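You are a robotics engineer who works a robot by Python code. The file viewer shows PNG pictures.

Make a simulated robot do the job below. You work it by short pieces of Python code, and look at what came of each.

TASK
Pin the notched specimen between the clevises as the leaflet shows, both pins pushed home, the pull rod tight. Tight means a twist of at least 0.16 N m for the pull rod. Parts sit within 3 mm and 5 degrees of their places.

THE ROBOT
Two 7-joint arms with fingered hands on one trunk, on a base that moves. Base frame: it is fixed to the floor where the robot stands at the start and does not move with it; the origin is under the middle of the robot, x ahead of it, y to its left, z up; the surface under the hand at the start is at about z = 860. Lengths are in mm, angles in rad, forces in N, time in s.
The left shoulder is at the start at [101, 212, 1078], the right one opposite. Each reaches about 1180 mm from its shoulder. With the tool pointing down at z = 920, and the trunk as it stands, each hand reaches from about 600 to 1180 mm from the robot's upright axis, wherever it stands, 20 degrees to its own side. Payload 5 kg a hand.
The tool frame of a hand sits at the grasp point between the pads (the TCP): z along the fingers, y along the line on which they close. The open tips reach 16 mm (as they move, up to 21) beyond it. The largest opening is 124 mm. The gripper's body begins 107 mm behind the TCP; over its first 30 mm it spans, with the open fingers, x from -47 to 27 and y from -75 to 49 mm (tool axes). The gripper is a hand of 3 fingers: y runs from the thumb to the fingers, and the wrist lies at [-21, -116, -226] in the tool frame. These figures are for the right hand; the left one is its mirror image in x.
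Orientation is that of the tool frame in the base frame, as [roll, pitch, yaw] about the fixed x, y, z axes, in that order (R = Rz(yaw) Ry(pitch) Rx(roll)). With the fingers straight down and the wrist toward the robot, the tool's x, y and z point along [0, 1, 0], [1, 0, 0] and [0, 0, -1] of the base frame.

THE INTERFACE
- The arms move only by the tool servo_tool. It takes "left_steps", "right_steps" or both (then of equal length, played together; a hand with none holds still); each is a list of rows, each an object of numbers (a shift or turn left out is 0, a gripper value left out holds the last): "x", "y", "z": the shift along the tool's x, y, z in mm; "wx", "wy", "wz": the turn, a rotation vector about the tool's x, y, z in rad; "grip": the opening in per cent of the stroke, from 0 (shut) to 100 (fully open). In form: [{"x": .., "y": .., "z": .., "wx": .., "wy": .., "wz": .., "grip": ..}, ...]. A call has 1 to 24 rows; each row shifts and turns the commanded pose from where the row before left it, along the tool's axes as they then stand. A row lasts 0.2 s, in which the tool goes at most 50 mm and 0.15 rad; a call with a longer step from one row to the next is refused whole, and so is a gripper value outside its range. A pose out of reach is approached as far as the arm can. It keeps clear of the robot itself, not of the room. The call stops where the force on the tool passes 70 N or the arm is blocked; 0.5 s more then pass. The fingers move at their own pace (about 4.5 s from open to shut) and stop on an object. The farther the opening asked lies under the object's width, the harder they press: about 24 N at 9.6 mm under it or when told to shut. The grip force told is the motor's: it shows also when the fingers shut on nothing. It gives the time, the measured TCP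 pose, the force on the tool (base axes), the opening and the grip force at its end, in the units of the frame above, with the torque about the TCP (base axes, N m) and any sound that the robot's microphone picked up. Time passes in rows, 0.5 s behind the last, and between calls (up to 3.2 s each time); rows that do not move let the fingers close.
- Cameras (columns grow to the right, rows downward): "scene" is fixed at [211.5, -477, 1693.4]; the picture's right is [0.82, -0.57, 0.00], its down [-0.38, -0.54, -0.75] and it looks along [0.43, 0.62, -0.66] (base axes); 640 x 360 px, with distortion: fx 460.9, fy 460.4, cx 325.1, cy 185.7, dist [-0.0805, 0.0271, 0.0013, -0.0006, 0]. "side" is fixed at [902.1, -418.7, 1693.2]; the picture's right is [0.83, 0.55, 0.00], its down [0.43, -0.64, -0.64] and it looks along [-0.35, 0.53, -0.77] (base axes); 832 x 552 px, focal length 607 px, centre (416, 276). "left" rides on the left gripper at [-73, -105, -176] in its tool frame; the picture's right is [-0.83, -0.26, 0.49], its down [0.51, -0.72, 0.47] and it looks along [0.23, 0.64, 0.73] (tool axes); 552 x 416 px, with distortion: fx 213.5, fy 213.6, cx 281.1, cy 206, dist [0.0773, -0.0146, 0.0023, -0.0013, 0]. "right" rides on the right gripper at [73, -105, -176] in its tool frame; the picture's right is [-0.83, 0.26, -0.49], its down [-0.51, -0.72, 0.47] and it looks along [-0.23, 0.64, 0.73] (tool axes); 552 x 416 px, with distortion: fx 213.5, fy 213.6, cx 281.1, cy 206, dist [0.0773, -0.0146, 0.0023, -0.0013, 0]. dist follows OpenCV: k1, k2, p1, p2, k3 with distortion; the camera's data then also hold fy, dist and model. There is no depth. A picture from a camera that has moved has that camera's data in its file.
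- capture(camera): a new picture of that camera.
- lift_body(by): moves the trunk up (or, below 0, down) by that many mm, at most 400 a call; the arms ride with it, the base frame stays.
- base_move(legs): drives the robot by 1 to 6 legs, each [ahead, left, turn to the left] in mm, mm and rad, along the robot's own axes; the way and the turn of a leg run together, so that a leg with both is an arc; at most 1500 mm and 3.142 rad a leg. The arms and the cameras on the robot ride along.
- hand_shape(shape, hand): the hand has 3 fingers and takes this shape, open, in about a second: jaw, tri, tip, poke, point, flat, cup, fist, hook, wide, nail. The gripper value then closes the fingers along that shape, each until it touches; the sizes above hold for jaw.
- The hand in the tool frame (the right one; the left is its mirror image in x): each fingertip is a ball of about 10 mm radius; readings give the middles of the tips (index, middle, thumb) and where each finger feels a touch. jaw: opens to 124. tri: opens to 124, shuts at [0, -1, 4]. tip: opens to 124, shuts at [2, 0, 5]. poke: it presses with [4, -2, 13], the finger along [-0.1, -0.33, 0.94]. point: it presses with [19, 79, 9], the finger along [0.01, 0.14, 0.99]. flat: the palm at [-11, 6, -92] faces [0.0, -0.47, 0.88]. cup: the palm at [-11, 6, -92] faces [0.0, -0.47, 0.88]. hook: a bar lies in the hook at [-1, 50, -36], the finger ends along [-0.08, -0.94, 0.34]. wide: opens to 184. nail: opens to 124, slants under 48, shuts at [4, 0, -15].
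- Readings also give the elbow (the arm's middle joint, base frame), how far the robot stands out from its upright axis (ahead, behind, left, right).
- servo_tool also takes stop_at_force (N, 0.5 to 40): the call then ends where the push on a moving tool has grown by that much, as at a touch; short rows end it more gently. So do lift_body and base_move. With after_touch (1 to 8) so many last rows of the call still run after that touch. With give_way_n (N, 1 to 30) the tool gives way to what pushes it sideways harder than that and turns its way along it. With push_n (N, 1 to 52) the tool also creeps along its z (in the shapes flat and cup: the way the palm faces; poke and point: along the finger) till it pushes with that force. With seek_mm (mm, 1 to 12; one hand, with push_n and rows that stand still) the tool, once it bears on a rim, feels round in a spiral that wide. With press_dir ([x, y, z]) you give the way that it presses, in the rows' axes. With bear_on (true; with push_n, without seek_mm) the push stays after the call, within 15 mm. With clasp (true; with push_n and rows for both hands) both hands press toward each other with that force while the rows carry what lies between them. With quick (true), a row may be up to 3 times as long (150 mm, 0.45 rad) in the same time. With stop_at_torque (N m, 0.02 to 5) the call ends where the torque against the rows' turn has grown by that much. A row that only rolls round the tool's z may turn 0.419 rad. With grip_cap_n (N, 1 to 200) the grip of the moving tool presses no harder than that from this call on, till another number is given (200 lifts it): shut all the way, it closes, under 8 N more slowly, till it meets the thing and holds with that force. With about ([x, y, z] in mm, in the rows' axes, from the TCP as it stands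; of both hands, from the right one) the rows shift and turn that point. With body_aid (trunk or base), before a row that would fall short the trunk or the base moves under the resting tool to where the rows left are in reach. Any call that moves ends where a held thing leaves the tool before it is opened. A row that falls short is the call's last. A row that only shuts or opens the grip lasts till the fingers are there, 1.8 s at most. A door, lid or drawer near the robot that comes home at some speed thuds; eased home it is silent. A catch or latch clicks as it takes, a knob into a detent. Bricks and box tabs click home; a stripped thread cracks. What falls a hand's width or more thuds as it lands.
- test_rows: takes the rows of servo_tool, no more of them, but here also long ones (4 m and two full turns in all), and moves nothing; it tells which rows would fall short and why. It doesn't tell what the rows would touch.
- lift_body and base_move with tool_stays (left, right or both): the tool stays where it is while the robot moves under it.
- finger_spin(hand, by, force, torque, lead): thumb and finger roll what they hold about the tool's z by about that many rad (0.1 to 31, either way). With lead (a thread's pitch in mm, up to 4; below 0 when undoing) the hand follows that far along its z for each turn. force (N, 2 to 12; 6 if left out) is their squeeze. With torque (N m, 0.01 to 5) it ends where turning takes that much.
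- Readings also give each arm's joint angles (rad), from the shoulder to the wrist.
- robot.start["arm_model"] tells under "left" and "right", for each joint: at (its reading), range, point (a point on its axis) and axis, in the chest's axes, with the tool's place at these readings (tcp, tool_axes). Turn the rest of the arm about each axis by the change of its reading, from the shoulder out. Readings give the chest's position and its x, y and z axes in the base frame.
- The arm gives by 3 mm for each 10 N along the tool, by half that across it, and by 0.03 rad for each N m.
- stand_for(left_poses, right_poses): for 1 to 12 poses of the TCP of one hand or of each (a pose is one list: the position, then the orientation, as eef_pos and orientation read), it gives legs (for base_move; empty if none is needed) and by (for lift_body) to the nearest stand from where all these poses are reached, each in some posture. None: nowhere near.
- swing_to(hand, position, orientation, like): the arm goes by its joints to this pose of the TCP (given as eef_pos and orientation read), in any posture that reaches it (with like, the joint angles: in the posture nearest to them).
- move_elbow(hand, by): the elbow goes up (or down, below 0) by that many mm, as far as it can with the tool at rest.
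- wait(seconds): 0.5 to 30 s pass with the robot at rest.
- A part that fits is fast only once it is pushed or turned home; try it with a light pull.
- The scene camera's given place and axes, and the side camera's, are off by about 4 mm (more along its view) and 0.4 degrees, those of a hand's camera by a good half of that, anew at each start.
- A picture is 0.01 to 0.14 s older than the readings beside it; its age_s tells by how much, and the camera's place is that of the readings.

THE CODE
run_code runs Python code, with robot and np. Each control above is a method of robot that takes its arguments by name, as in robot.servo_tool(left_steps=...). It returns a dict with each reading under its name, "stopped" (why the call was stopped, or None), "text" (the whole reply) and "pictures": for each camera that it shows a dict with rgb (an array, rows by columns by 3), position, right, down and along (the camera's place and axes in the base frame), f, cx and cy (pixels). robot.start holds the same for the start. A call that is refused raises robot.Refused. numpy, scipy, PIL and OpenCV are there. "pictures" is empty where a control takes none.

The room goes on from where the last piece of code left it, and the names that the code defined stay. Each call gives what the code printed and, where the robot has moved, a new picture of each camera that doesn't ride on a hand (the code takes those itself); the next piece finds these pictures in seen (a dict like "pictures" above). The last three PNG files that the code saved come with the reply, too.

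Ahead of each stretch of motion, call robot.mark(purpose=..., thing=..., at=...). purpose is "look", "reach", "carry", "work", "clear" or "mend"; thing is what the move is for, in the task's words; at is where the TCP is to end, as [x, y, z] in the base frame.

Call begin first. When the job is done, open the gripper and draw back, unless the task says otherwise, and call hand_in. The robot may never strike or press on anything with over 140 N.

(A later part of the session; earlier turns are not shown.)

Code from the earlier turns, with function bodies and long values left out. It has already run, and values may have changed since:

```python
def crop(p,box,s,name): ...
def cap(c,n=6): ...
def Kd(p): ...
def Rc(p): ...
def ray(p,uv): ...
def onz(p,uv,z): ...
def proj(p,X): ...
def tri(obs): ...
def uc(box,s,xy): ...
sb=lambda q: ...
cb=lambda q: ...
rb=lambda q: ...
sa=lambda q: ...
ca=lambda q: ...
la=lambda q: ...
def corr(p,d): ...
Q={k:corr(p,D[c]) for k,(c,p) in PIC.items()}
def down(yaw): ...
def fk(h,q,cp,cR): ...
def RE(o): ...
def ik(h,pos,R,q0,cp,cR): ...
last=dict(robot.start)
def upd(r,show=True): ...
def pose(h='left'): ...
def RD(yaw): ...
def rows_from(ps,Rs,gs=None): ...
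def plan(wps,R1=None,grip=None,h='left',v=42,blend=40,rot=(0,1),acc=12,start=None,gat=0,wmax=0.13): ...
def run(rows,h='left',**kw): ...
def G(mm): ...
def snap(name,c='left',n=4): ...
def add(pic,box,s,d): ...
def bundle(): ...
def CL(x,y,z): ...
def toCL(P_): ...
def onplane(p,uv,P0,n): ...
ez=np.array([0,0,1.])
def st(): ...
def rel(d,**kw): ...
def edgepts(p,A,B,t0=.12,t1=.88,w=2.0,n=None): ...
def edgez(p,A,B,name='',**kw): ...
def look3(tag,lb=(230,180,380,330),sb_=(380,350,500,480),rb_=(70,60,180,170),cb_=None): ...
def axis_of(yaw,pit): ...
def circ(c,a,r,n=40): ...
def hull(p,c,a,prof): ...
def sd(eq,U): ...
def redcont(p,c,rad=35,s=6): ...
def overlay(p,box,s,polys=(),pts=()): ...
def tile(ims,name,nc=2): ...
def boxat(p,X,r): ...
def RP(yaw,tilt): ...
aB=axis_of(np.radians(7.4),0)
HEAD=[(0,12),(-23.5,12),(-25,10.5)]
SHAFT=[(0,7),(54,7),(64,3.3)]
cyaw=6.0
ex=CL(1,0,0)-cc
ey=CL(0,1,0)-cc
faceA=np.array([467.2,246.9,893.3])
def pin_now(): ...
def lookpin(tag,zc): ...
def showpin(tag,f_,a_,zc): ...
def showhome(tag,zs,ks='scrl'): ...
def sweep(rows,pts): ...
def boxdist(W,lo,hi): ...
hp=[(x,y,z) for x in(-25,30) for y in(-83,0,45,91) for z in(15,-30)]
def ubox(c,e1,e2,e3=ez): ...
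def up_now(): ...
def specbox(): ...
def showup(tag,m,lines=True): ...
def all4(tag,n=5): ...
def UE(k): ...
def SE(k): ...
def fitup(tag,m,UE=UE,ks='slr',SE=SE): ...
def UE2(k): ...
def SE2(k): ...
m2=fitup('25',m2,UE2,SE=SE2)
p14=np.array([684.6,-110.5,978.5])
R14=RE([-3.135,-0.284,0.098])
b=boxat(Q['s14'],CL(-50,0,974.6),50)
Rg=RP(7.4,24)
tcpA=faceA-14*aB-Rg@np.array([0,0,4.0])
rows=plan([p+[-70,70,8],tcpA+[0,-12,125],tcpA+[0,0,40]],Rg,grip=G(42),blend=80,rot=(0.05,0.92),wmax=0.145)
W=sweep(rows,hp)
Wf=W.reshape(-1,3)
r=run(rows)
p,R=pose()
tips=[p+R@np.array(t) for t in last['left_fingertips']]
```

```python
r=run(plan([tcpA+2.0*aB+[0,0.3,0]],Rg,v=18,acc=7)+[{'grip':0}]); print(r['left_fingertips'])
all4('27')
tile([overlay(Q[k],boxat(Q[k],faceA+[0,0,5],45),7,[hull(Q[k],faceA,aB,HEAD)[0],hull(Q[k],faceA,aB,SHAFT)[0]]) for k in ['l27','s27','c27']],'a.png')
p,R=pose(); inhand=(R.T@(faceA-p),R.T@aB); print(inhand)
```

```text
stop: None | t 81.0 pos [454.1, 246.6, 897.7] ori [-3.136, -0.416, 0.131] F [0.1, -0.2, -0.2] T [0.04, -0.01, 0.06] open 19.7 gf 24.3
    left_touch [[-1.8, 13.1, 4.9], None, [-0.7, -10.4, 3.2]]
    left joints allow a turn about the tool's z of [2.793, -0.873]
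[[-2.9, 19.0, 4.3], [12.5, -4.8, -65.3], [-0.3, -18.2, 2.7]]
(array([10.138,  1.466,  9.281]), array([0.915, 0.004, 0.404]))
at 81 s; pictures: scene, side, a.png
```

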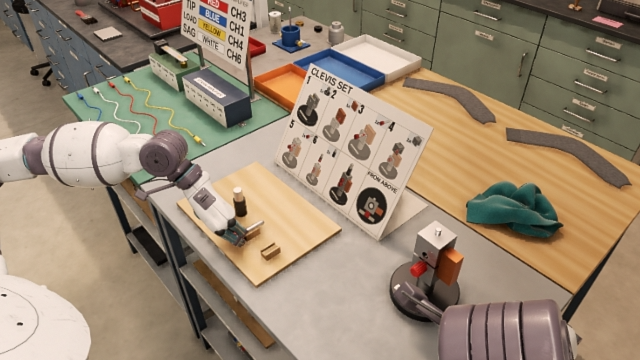

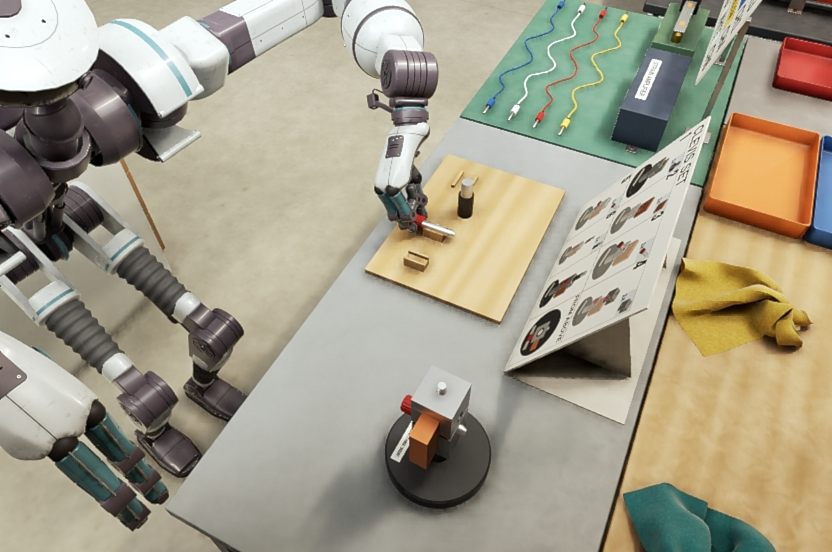

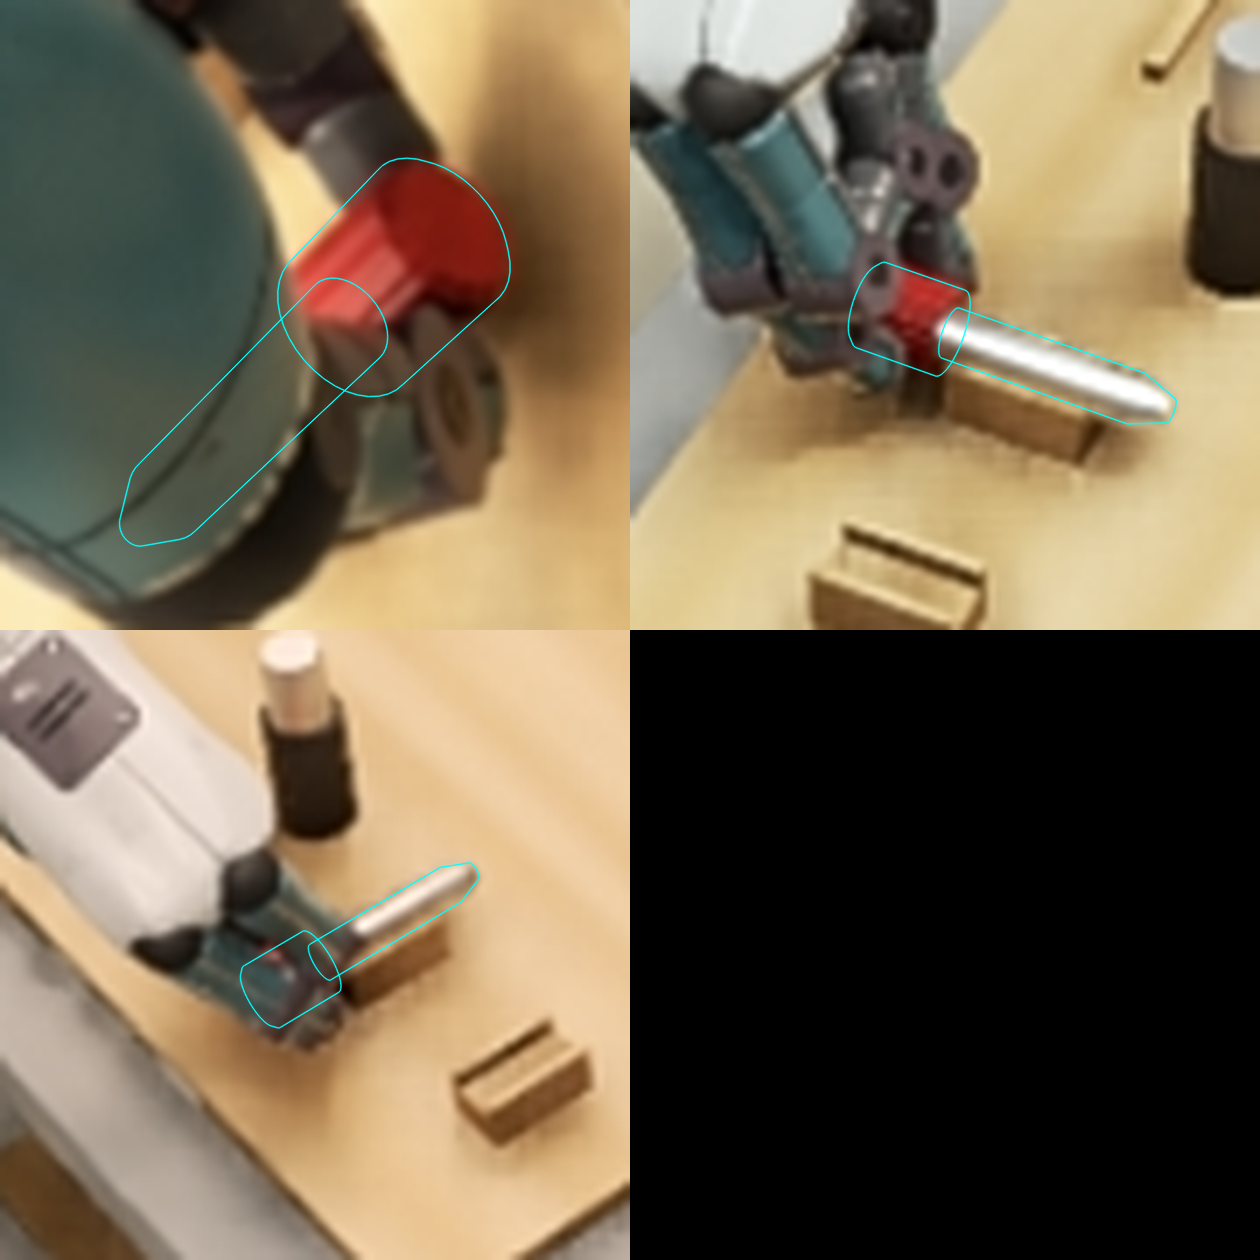

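```python
Rgoal=RP(cyaw,25.4)
inhand=(np.array([10.2,1.2,9.7]),Rgoal.T@ex)
tgt=CL(-101,0,1007.8)-Rgoal@inhand[0]
robot.mark(purpose='carry',thing='upper pin',at=tgt.tolist())
p,R=pose()
rows=plan([p+[0,0,85],tgt-50*ex,tgt],Rgoal,blend=55,acc=8,rot=(.1,.9))
print(len(rows),robot.test_rows(left_steps=rows)['text'])
r=run(rows); st()
lookpin('28',1007.7); f_,a_=pin_now(); print(toCL(f_),toCL(f_+64*a_))
```

```text
17 every row is in reach
left fingertips at the last pose, as now bent (base frame): [[611.0, -135.0, 1008.0], [593.0, -112.0, 1078.0], [609.0, -98.0, 1011.0]]
stop: None | t 84.9 pos [609.6, -115.9, 1013.3] ori [3.141, -0.445, 0.1] F [0.0, -0.1, -0.1] T [0.04, 0.02, -0.01] open 19.7 gf 24.3
    left_touch [[-1.9, 12.5, 4.4], None, [0.1, -10.8, 2.4]]
    left joints allow a turn about the tool's z of [2.967, -2.793]
  local [-115.62    1.71 1013.3 ] rot err [-0.02 -0.1  -0.29]
[-102.243    0.442 1008.936] [ -38.244    0.124 1009.044]
at 85 s; pictures: scene, side, a.png, b.png, c.png
```

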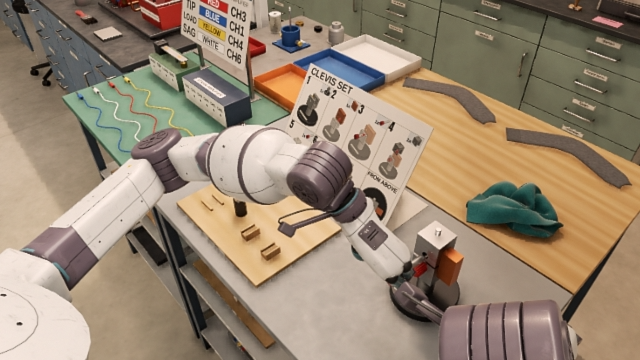

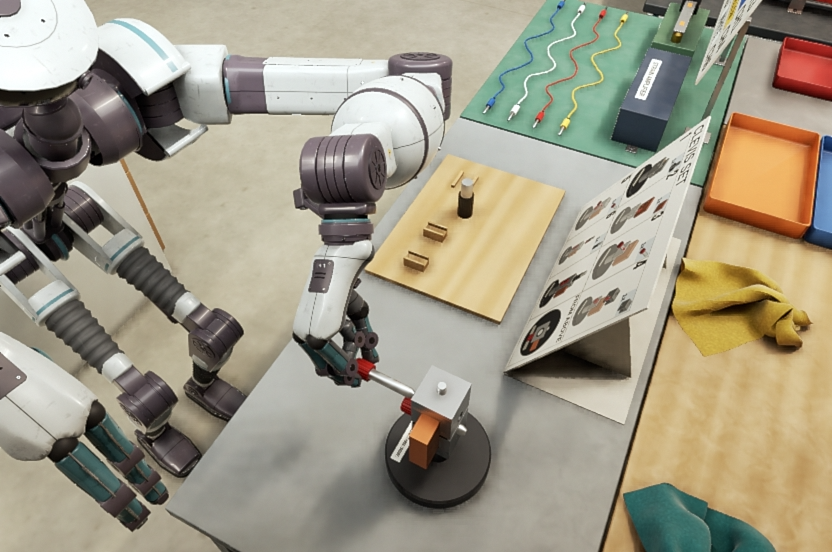

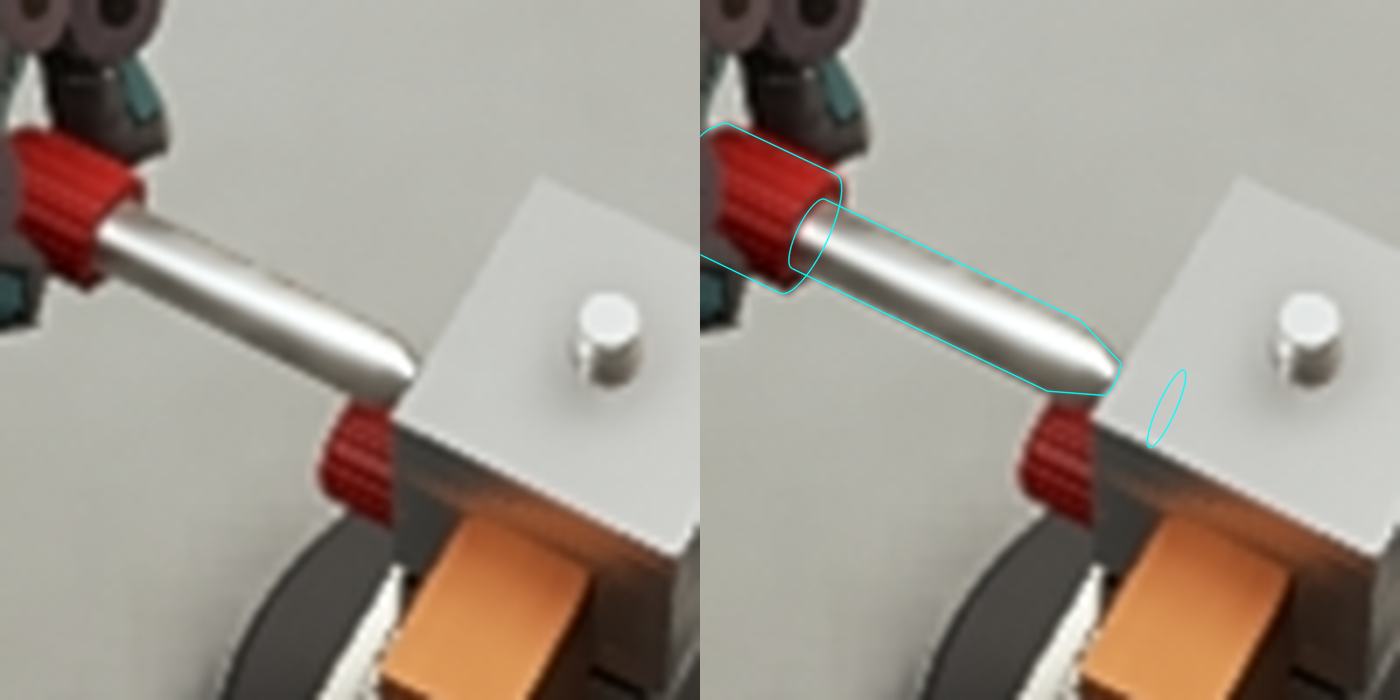

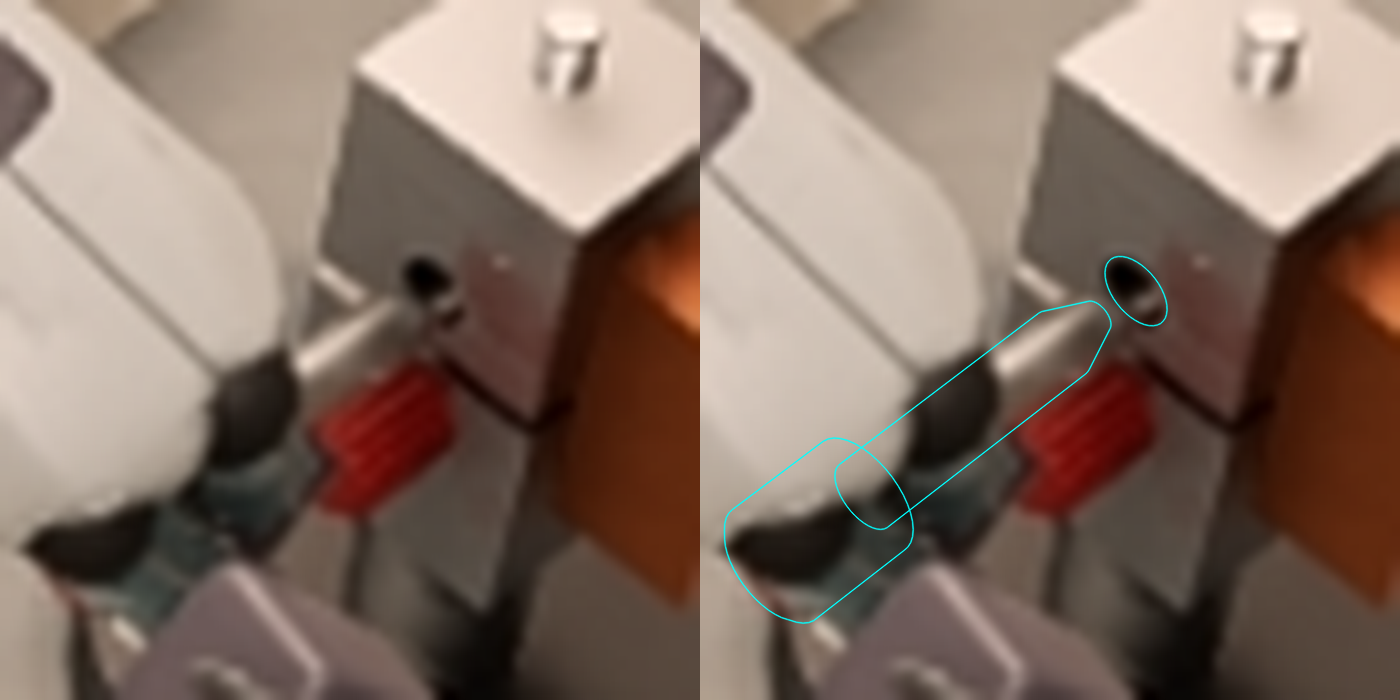

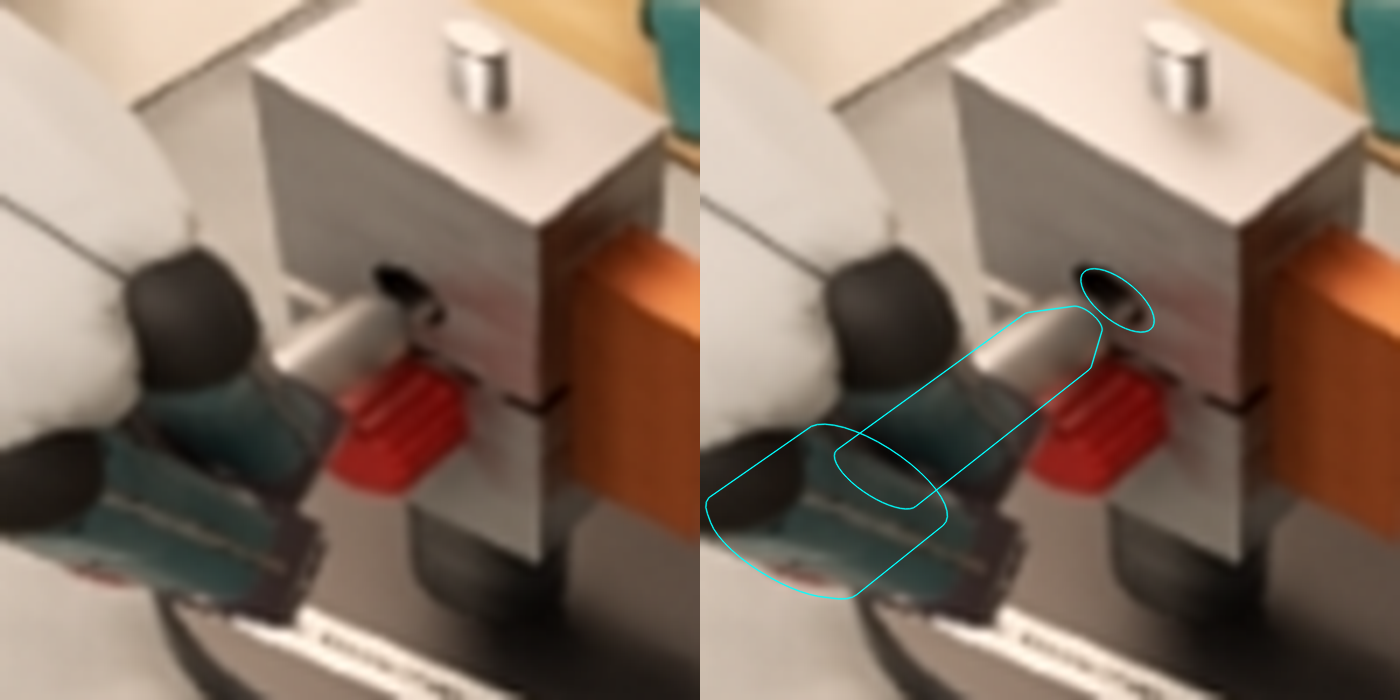

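```python
p,R=pose()
robot.mark(purpose='work',thing='upper pin',at=(p+75*ex).tolist())
r=run(plan([p+68*ex],v=4.5,acc=2.5),stop_at_force=5); st()
if not r['stopped']:
    r=run(rel([12,0,0],v=1.8,acc=1.8)+[{},{}],stop_at_force=13); st()
all4('29'); showhome('29',[974.6,1007.7])
```

```text
stop: None | t 88.8 pos [675.0, -109.4, 1013.3] ori [3.139, -0.445, 0.101] F [-1.1, -1.6, -2.9] T [-0.01, 0.08, -0.03] open 19.8 gf 23.7
    left_touch [[-2.1, 13.4, 4.9], None, [-0.4, -10.6, 2.4]]
    left joints allow a turn about the tool's z of [2.793, -3.142]
  local [ -49.9     1.34 1013.3 ] rot err [-0.12 -0.11 -0.28]
stop: None | t 90.8 pos [685.5, -108.6, 1014.1] ori [3.139, -0.445, 0.101] F [-5.4, -0.8, -1.5] T [0.01, 0.08, -0.02] open 19.8 gf 24.2
    left_mean force [-6.32, -0.8, -1.9]
    left_touch [[-2.8, 13.3, 4.5], None, [-1.7, -11.1, 3.3]]
    right_mean force [-0.07, -0.36, 0.18]
    left joints allow a turn about the tool's z of [2.618, -3.142]
  local [ -39.37    1.04 1014.1 ] rot err [-0.12 -0.11 -0.28]
at 91 s; pictures: scene, side, a.png
```

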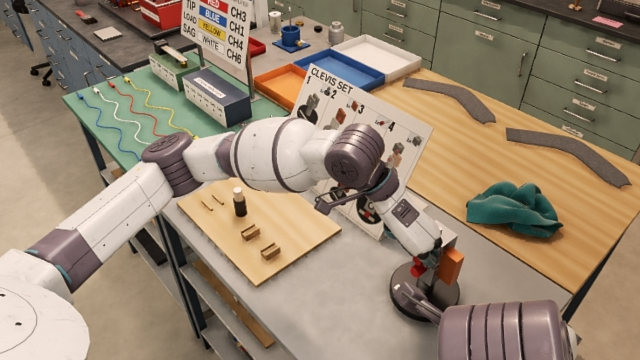

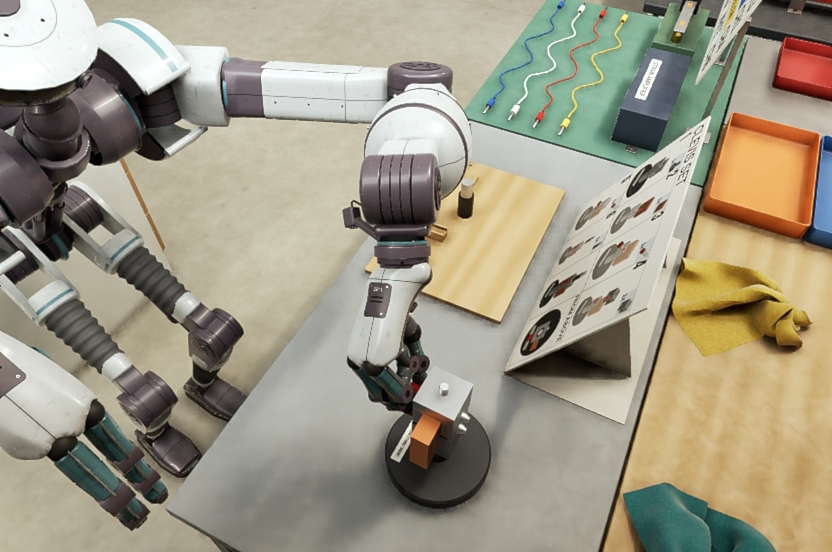

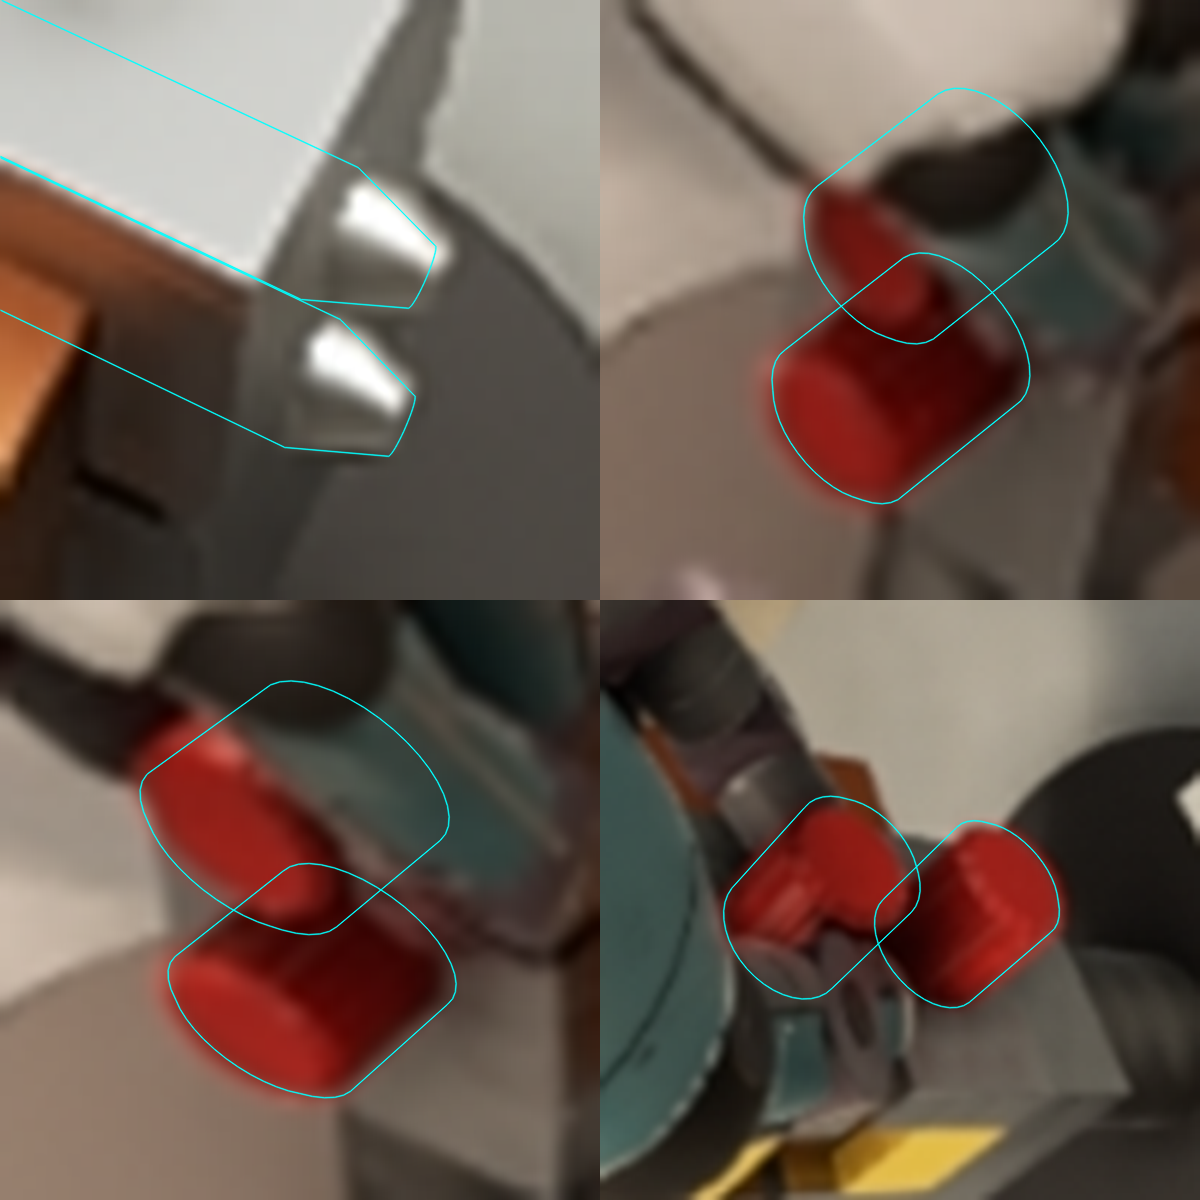

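```python
p,R=pose()
robot.mark(purpose='clear',thing='upper pin',at=(p-50*ex+[0,15,25]).tolist())
r=run(rel([-3.4,0,0],v=2,acc=2)+[{'grip':G(46)}]); st()
p,R=pose()
r=run(plan([p-30*ex+6*ez,p-52*ex+12*ey+25*ez],v=25,acc=9,blend=25))
all4('30'); showhome('30',[974.6,1007.7])
# the pull rod from the earlier pictures
rod0=np.array([507.3,331.9,872.0])
RODB=[(0,13),(50,13)];RODT=[(50,10),(79.5,10)]
tile([overlay(Q[k],boxat(Q[k],rod0+[0,0,40],rad),600/2/rad,[hull(Q[k],rod0,ez,RODB)[0],hull(Q[k],rod0,ez,RODT)[0]]) for k,rad in [('l3',40),('l2',32),('s30',28),('c30',22)]],'b.png')
```

```text
stop: None | t 92.8 pos [685.0, -108.7, 1013.6] ori [3.138, -0.448, 0.102] F [-0.1, 0.2, -0.5] T [-0.03, -0.04, 0.01] open 46.7 gf 0.0
    left joints allow a turn about the tool's z of [2.793, -3.142]
  local [ -39.88    0.99 1013.6 ] rot err [-0.16 -0.29 -0.24]
stop: None | t 94.2 pos [631.9, -101.5, 1038.7] ori [3.138, -0.449, 0.102] F [0.4, -1.1, -0.8] T [0.0, -0.02, -0.02] open 46.8 gf 0.0
    left joints allow a turn about the tool's z of [2.793, -2.967]
at 94 s; pictures: scene, side, a.png, b.png
```

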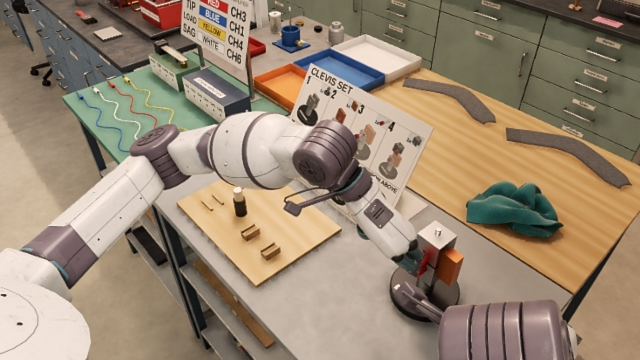

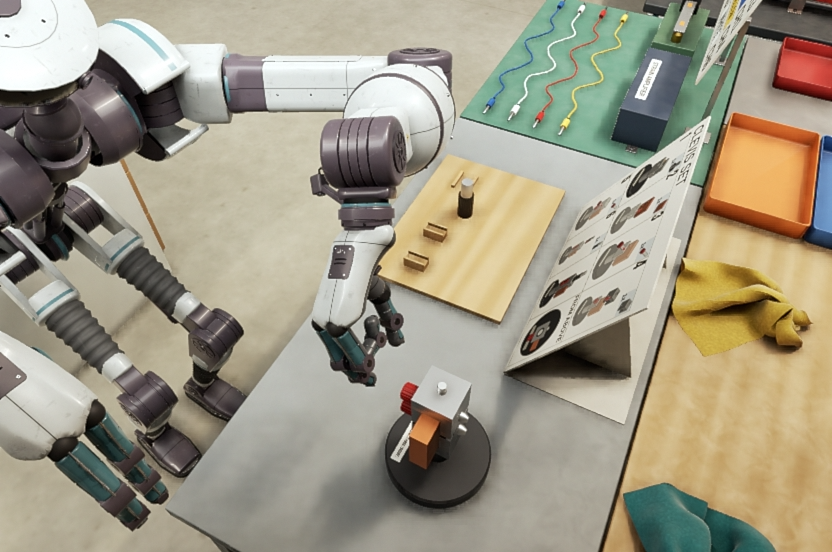

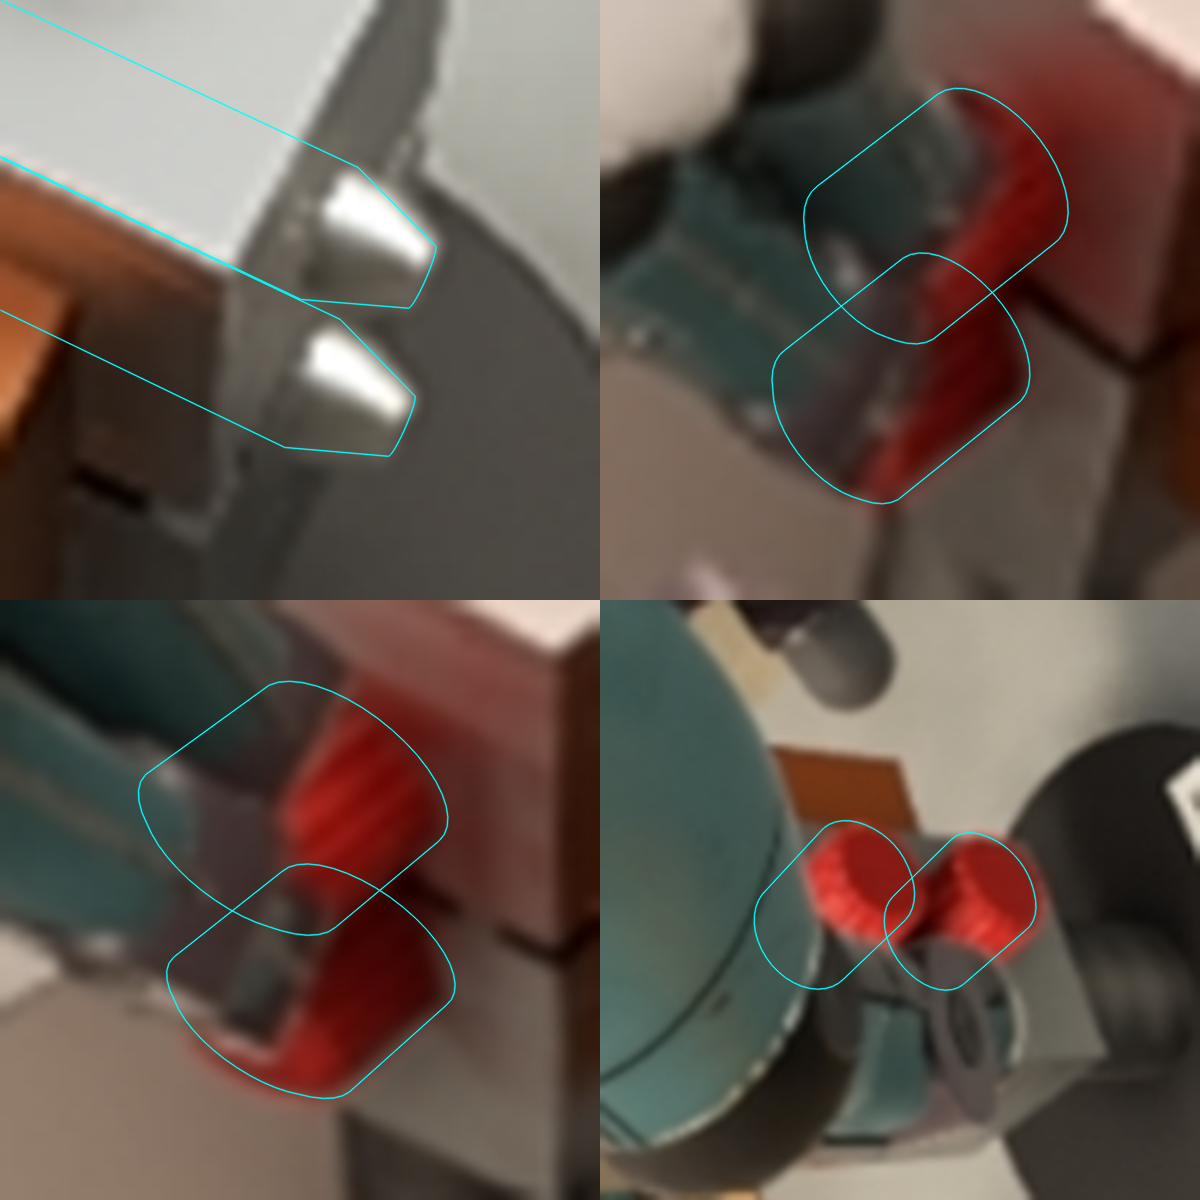

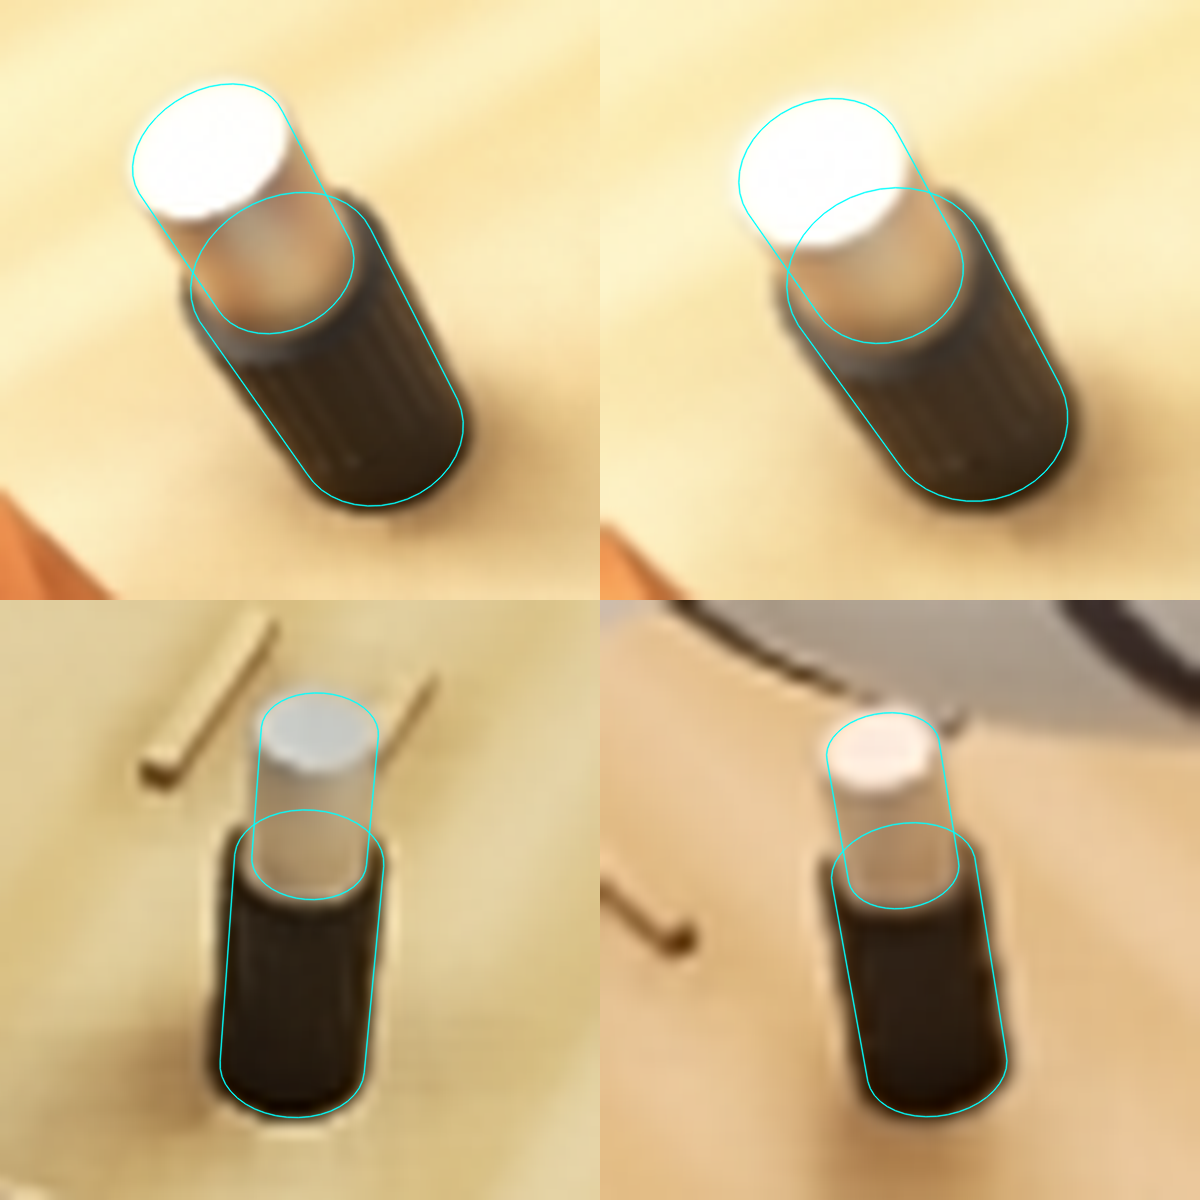

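```python
RODB=[(0,14),(50,14)];RODT=[(50,10),(80,10)]; rod0=np.array([507.0,331.9,871.6])
Rgoal=RD(-35); tcpR=rod0+[0,0,64+4]+Rgoal@np.array([1.0,0,0])
robot.mark(purpose='reach',thing='pull rod',at=tcpR.tolist())
rows=plan([tcpR+[4,-12,100],tcpR+[0,0,42]],Rgoal,grip=G(42),blend=80,rot=(0.08,0.92),acc=10)
W=sweep(rows,hp); print(len(rows),boxdist(W,(-27,-60,950),(27,27,1062)),robot.test_rows(left_steps=rows)['text'])
r=run(rows); print(r['left_fingertips'],r['left_joint angles'],tcpR)
all4('31')
def showrod(tag,c,a,name='b.png',ks='lsc',extra=()):
    p,R=pose(); tips=[p+R@np.array(t) for t in last['left_fingertips']]; ims=[]
    for k in ks:
        q=Q[k+tag]; rad={'l':45,'s':42,'c':32,'r':50}[k]
        ims.append(overlay(q,boxat(q,c+30*a,rad),600/2/rad,[hull(q,c,a,RODB)[0],hull(q,c,a,RODT)[0]]+[proj(q,e) for e in extra],proj(q,tips)))
    tile(ims,name)
showrod('31',rod0,ez); showhome('31',[974.6,1007.7],'scr')
```

```text
15 33.08950150150539 every row is in reach
left fingertips at the last pose, as now bent (base frame): [[534.0, 313.0, 977.0], [512.0, 346.0, 1039.0], [479.0, 352.0, 979.0]]
stop: None | t 97.6 pos [506.5, 334.6, 982.8] ori [-3.134, 0.006, 0.96] F [-0.6, 0.8, 0.5] T [0.03, 0.01, -0.01] open 43.0 gf 0.0
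    left joints allow a turn about the tool's z of [2.793, -2.443]
[[-1.2, 29.9, 5.6], [13.4, -3.4, -56.6], [0.4, -32.0, 2.3]] [1.951, 1.501, -1.014, 1.99, 1.756, -1.218, -0.115] [507.574 332.719 939.6  ]
at 98 s; pictures: scene, side, b.png, a.png
```

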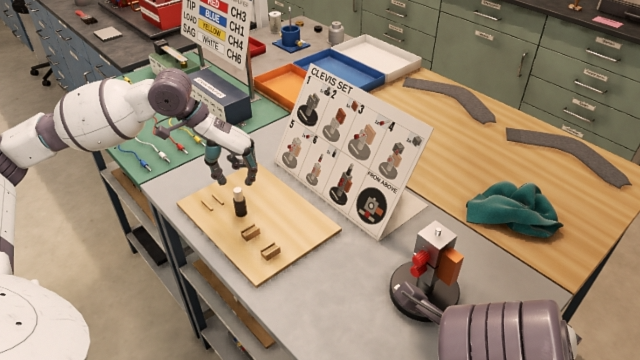

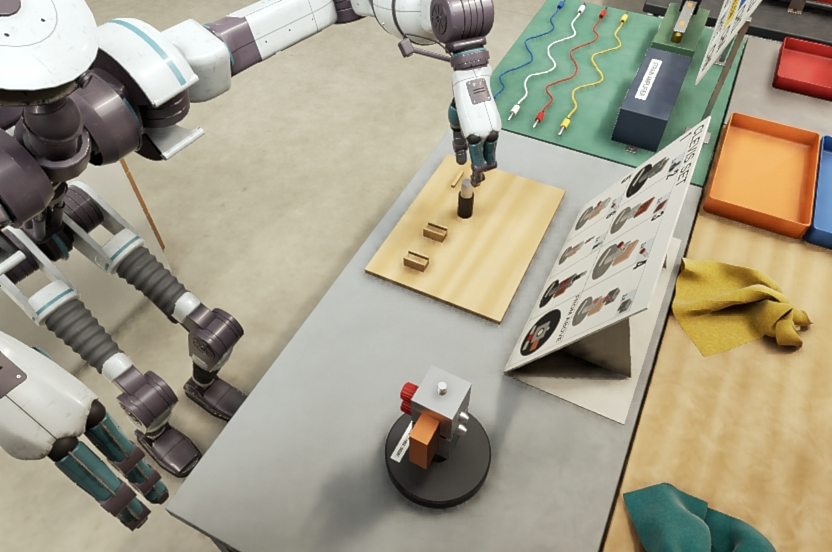

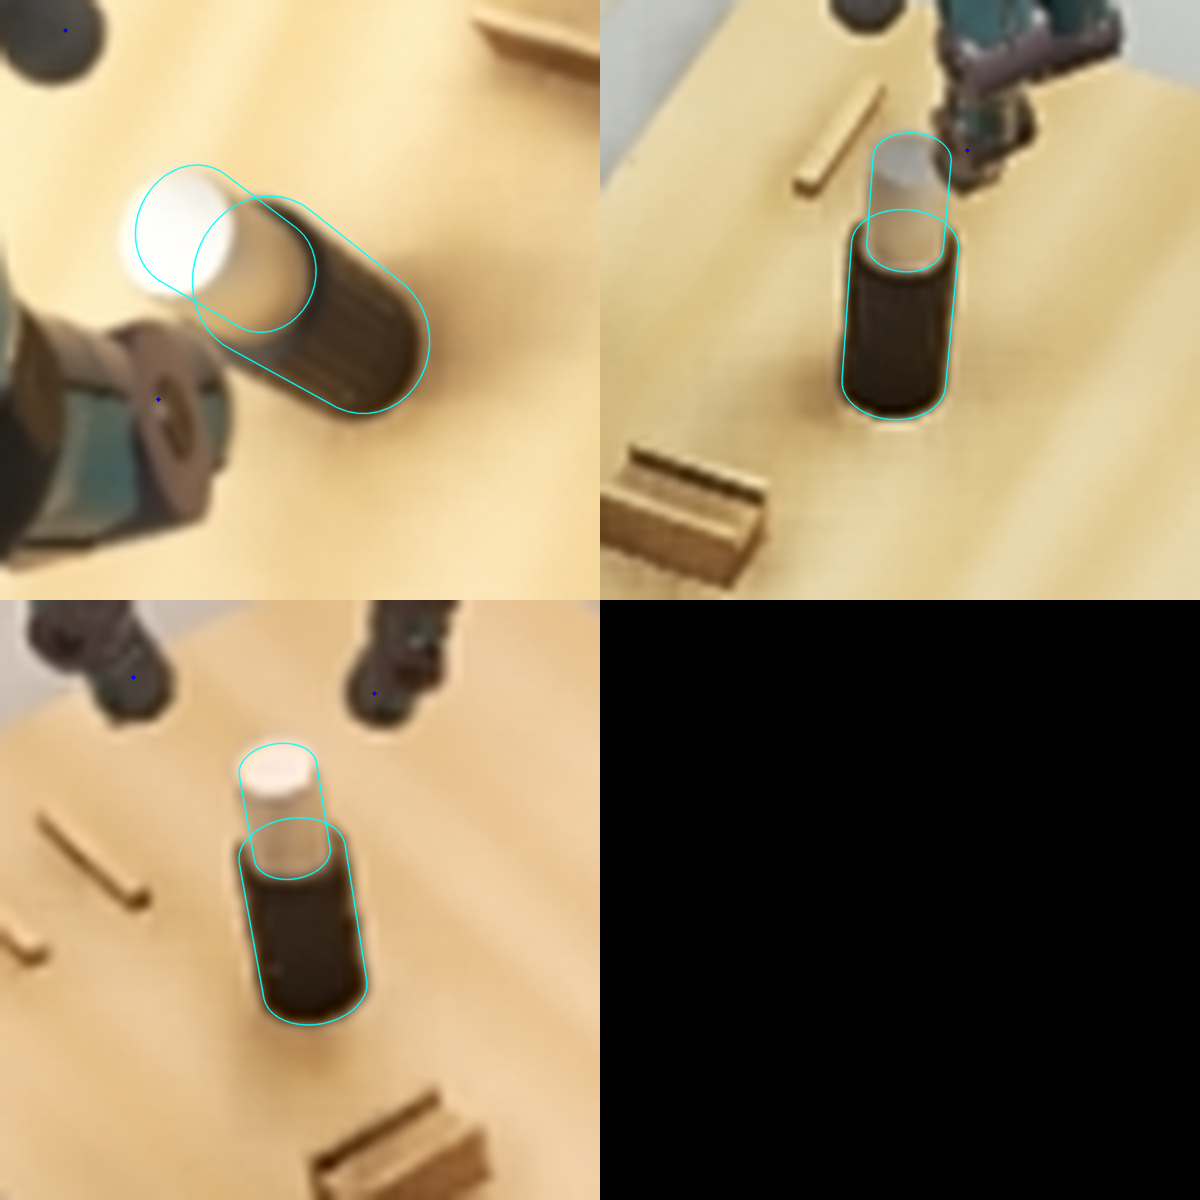

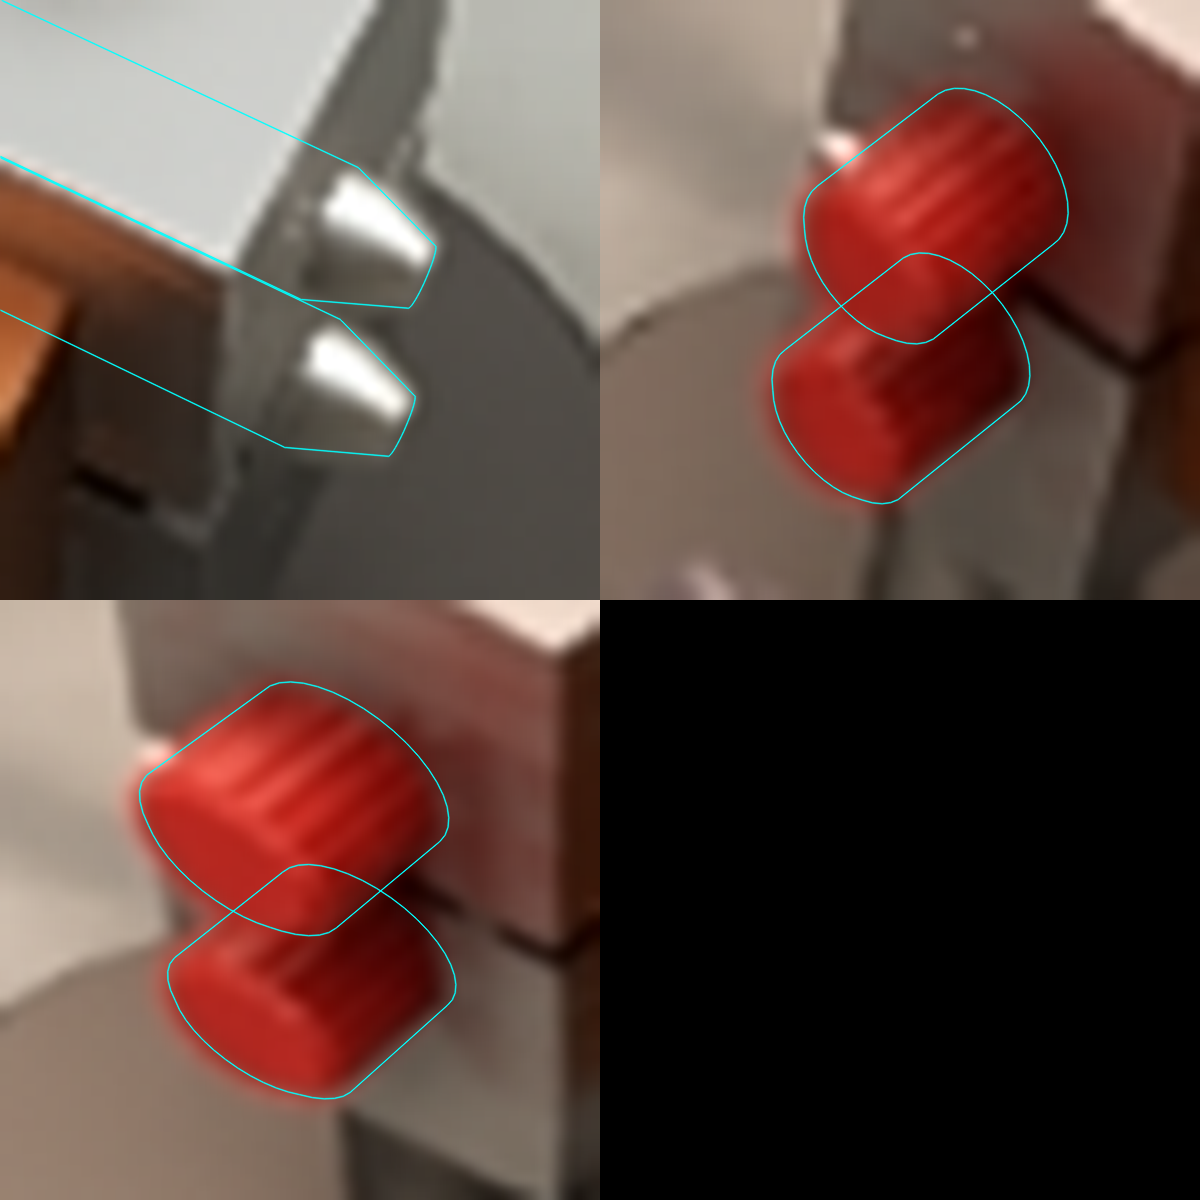

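```python
p,R=pose()
r=run(plan([[p[0]+1.7,p[1]-0.7,939.3]],Rgoal,v=18,acc=7)+[{'grip':0}]); print(r['left_fingertips'])
all4('32'); showrod('32',rod0,ez)
p,R=pose(); rin=(R.T@(rod0-p),R.T@ez); print(rin)
```

```text
stop: None | t 100.9 pos [509.3, 332.1, 937.5] ori [3.14, -0.003, 0.96] F [-0.7, 0.1, 0.4] T [-0.05, -0.03, -0.03] open 17.3 gf 24.3
    left_touch [[-2.1, 9.8, 4.1], None, [0.2, -11.4, 2.5]]
    left joints allow a turn about the tool's z of [2.967, -2.793]
[[-1.6, 16.1, 5.1], [12.7, -5.8, -65.1], [1.2, -19.2, 2.7]]
(array([-1.681, -1.874, 65.892]), array([ 0.003,  0.002, -1.   ]))
at 101 s; pictures: scene, side, b.png
```

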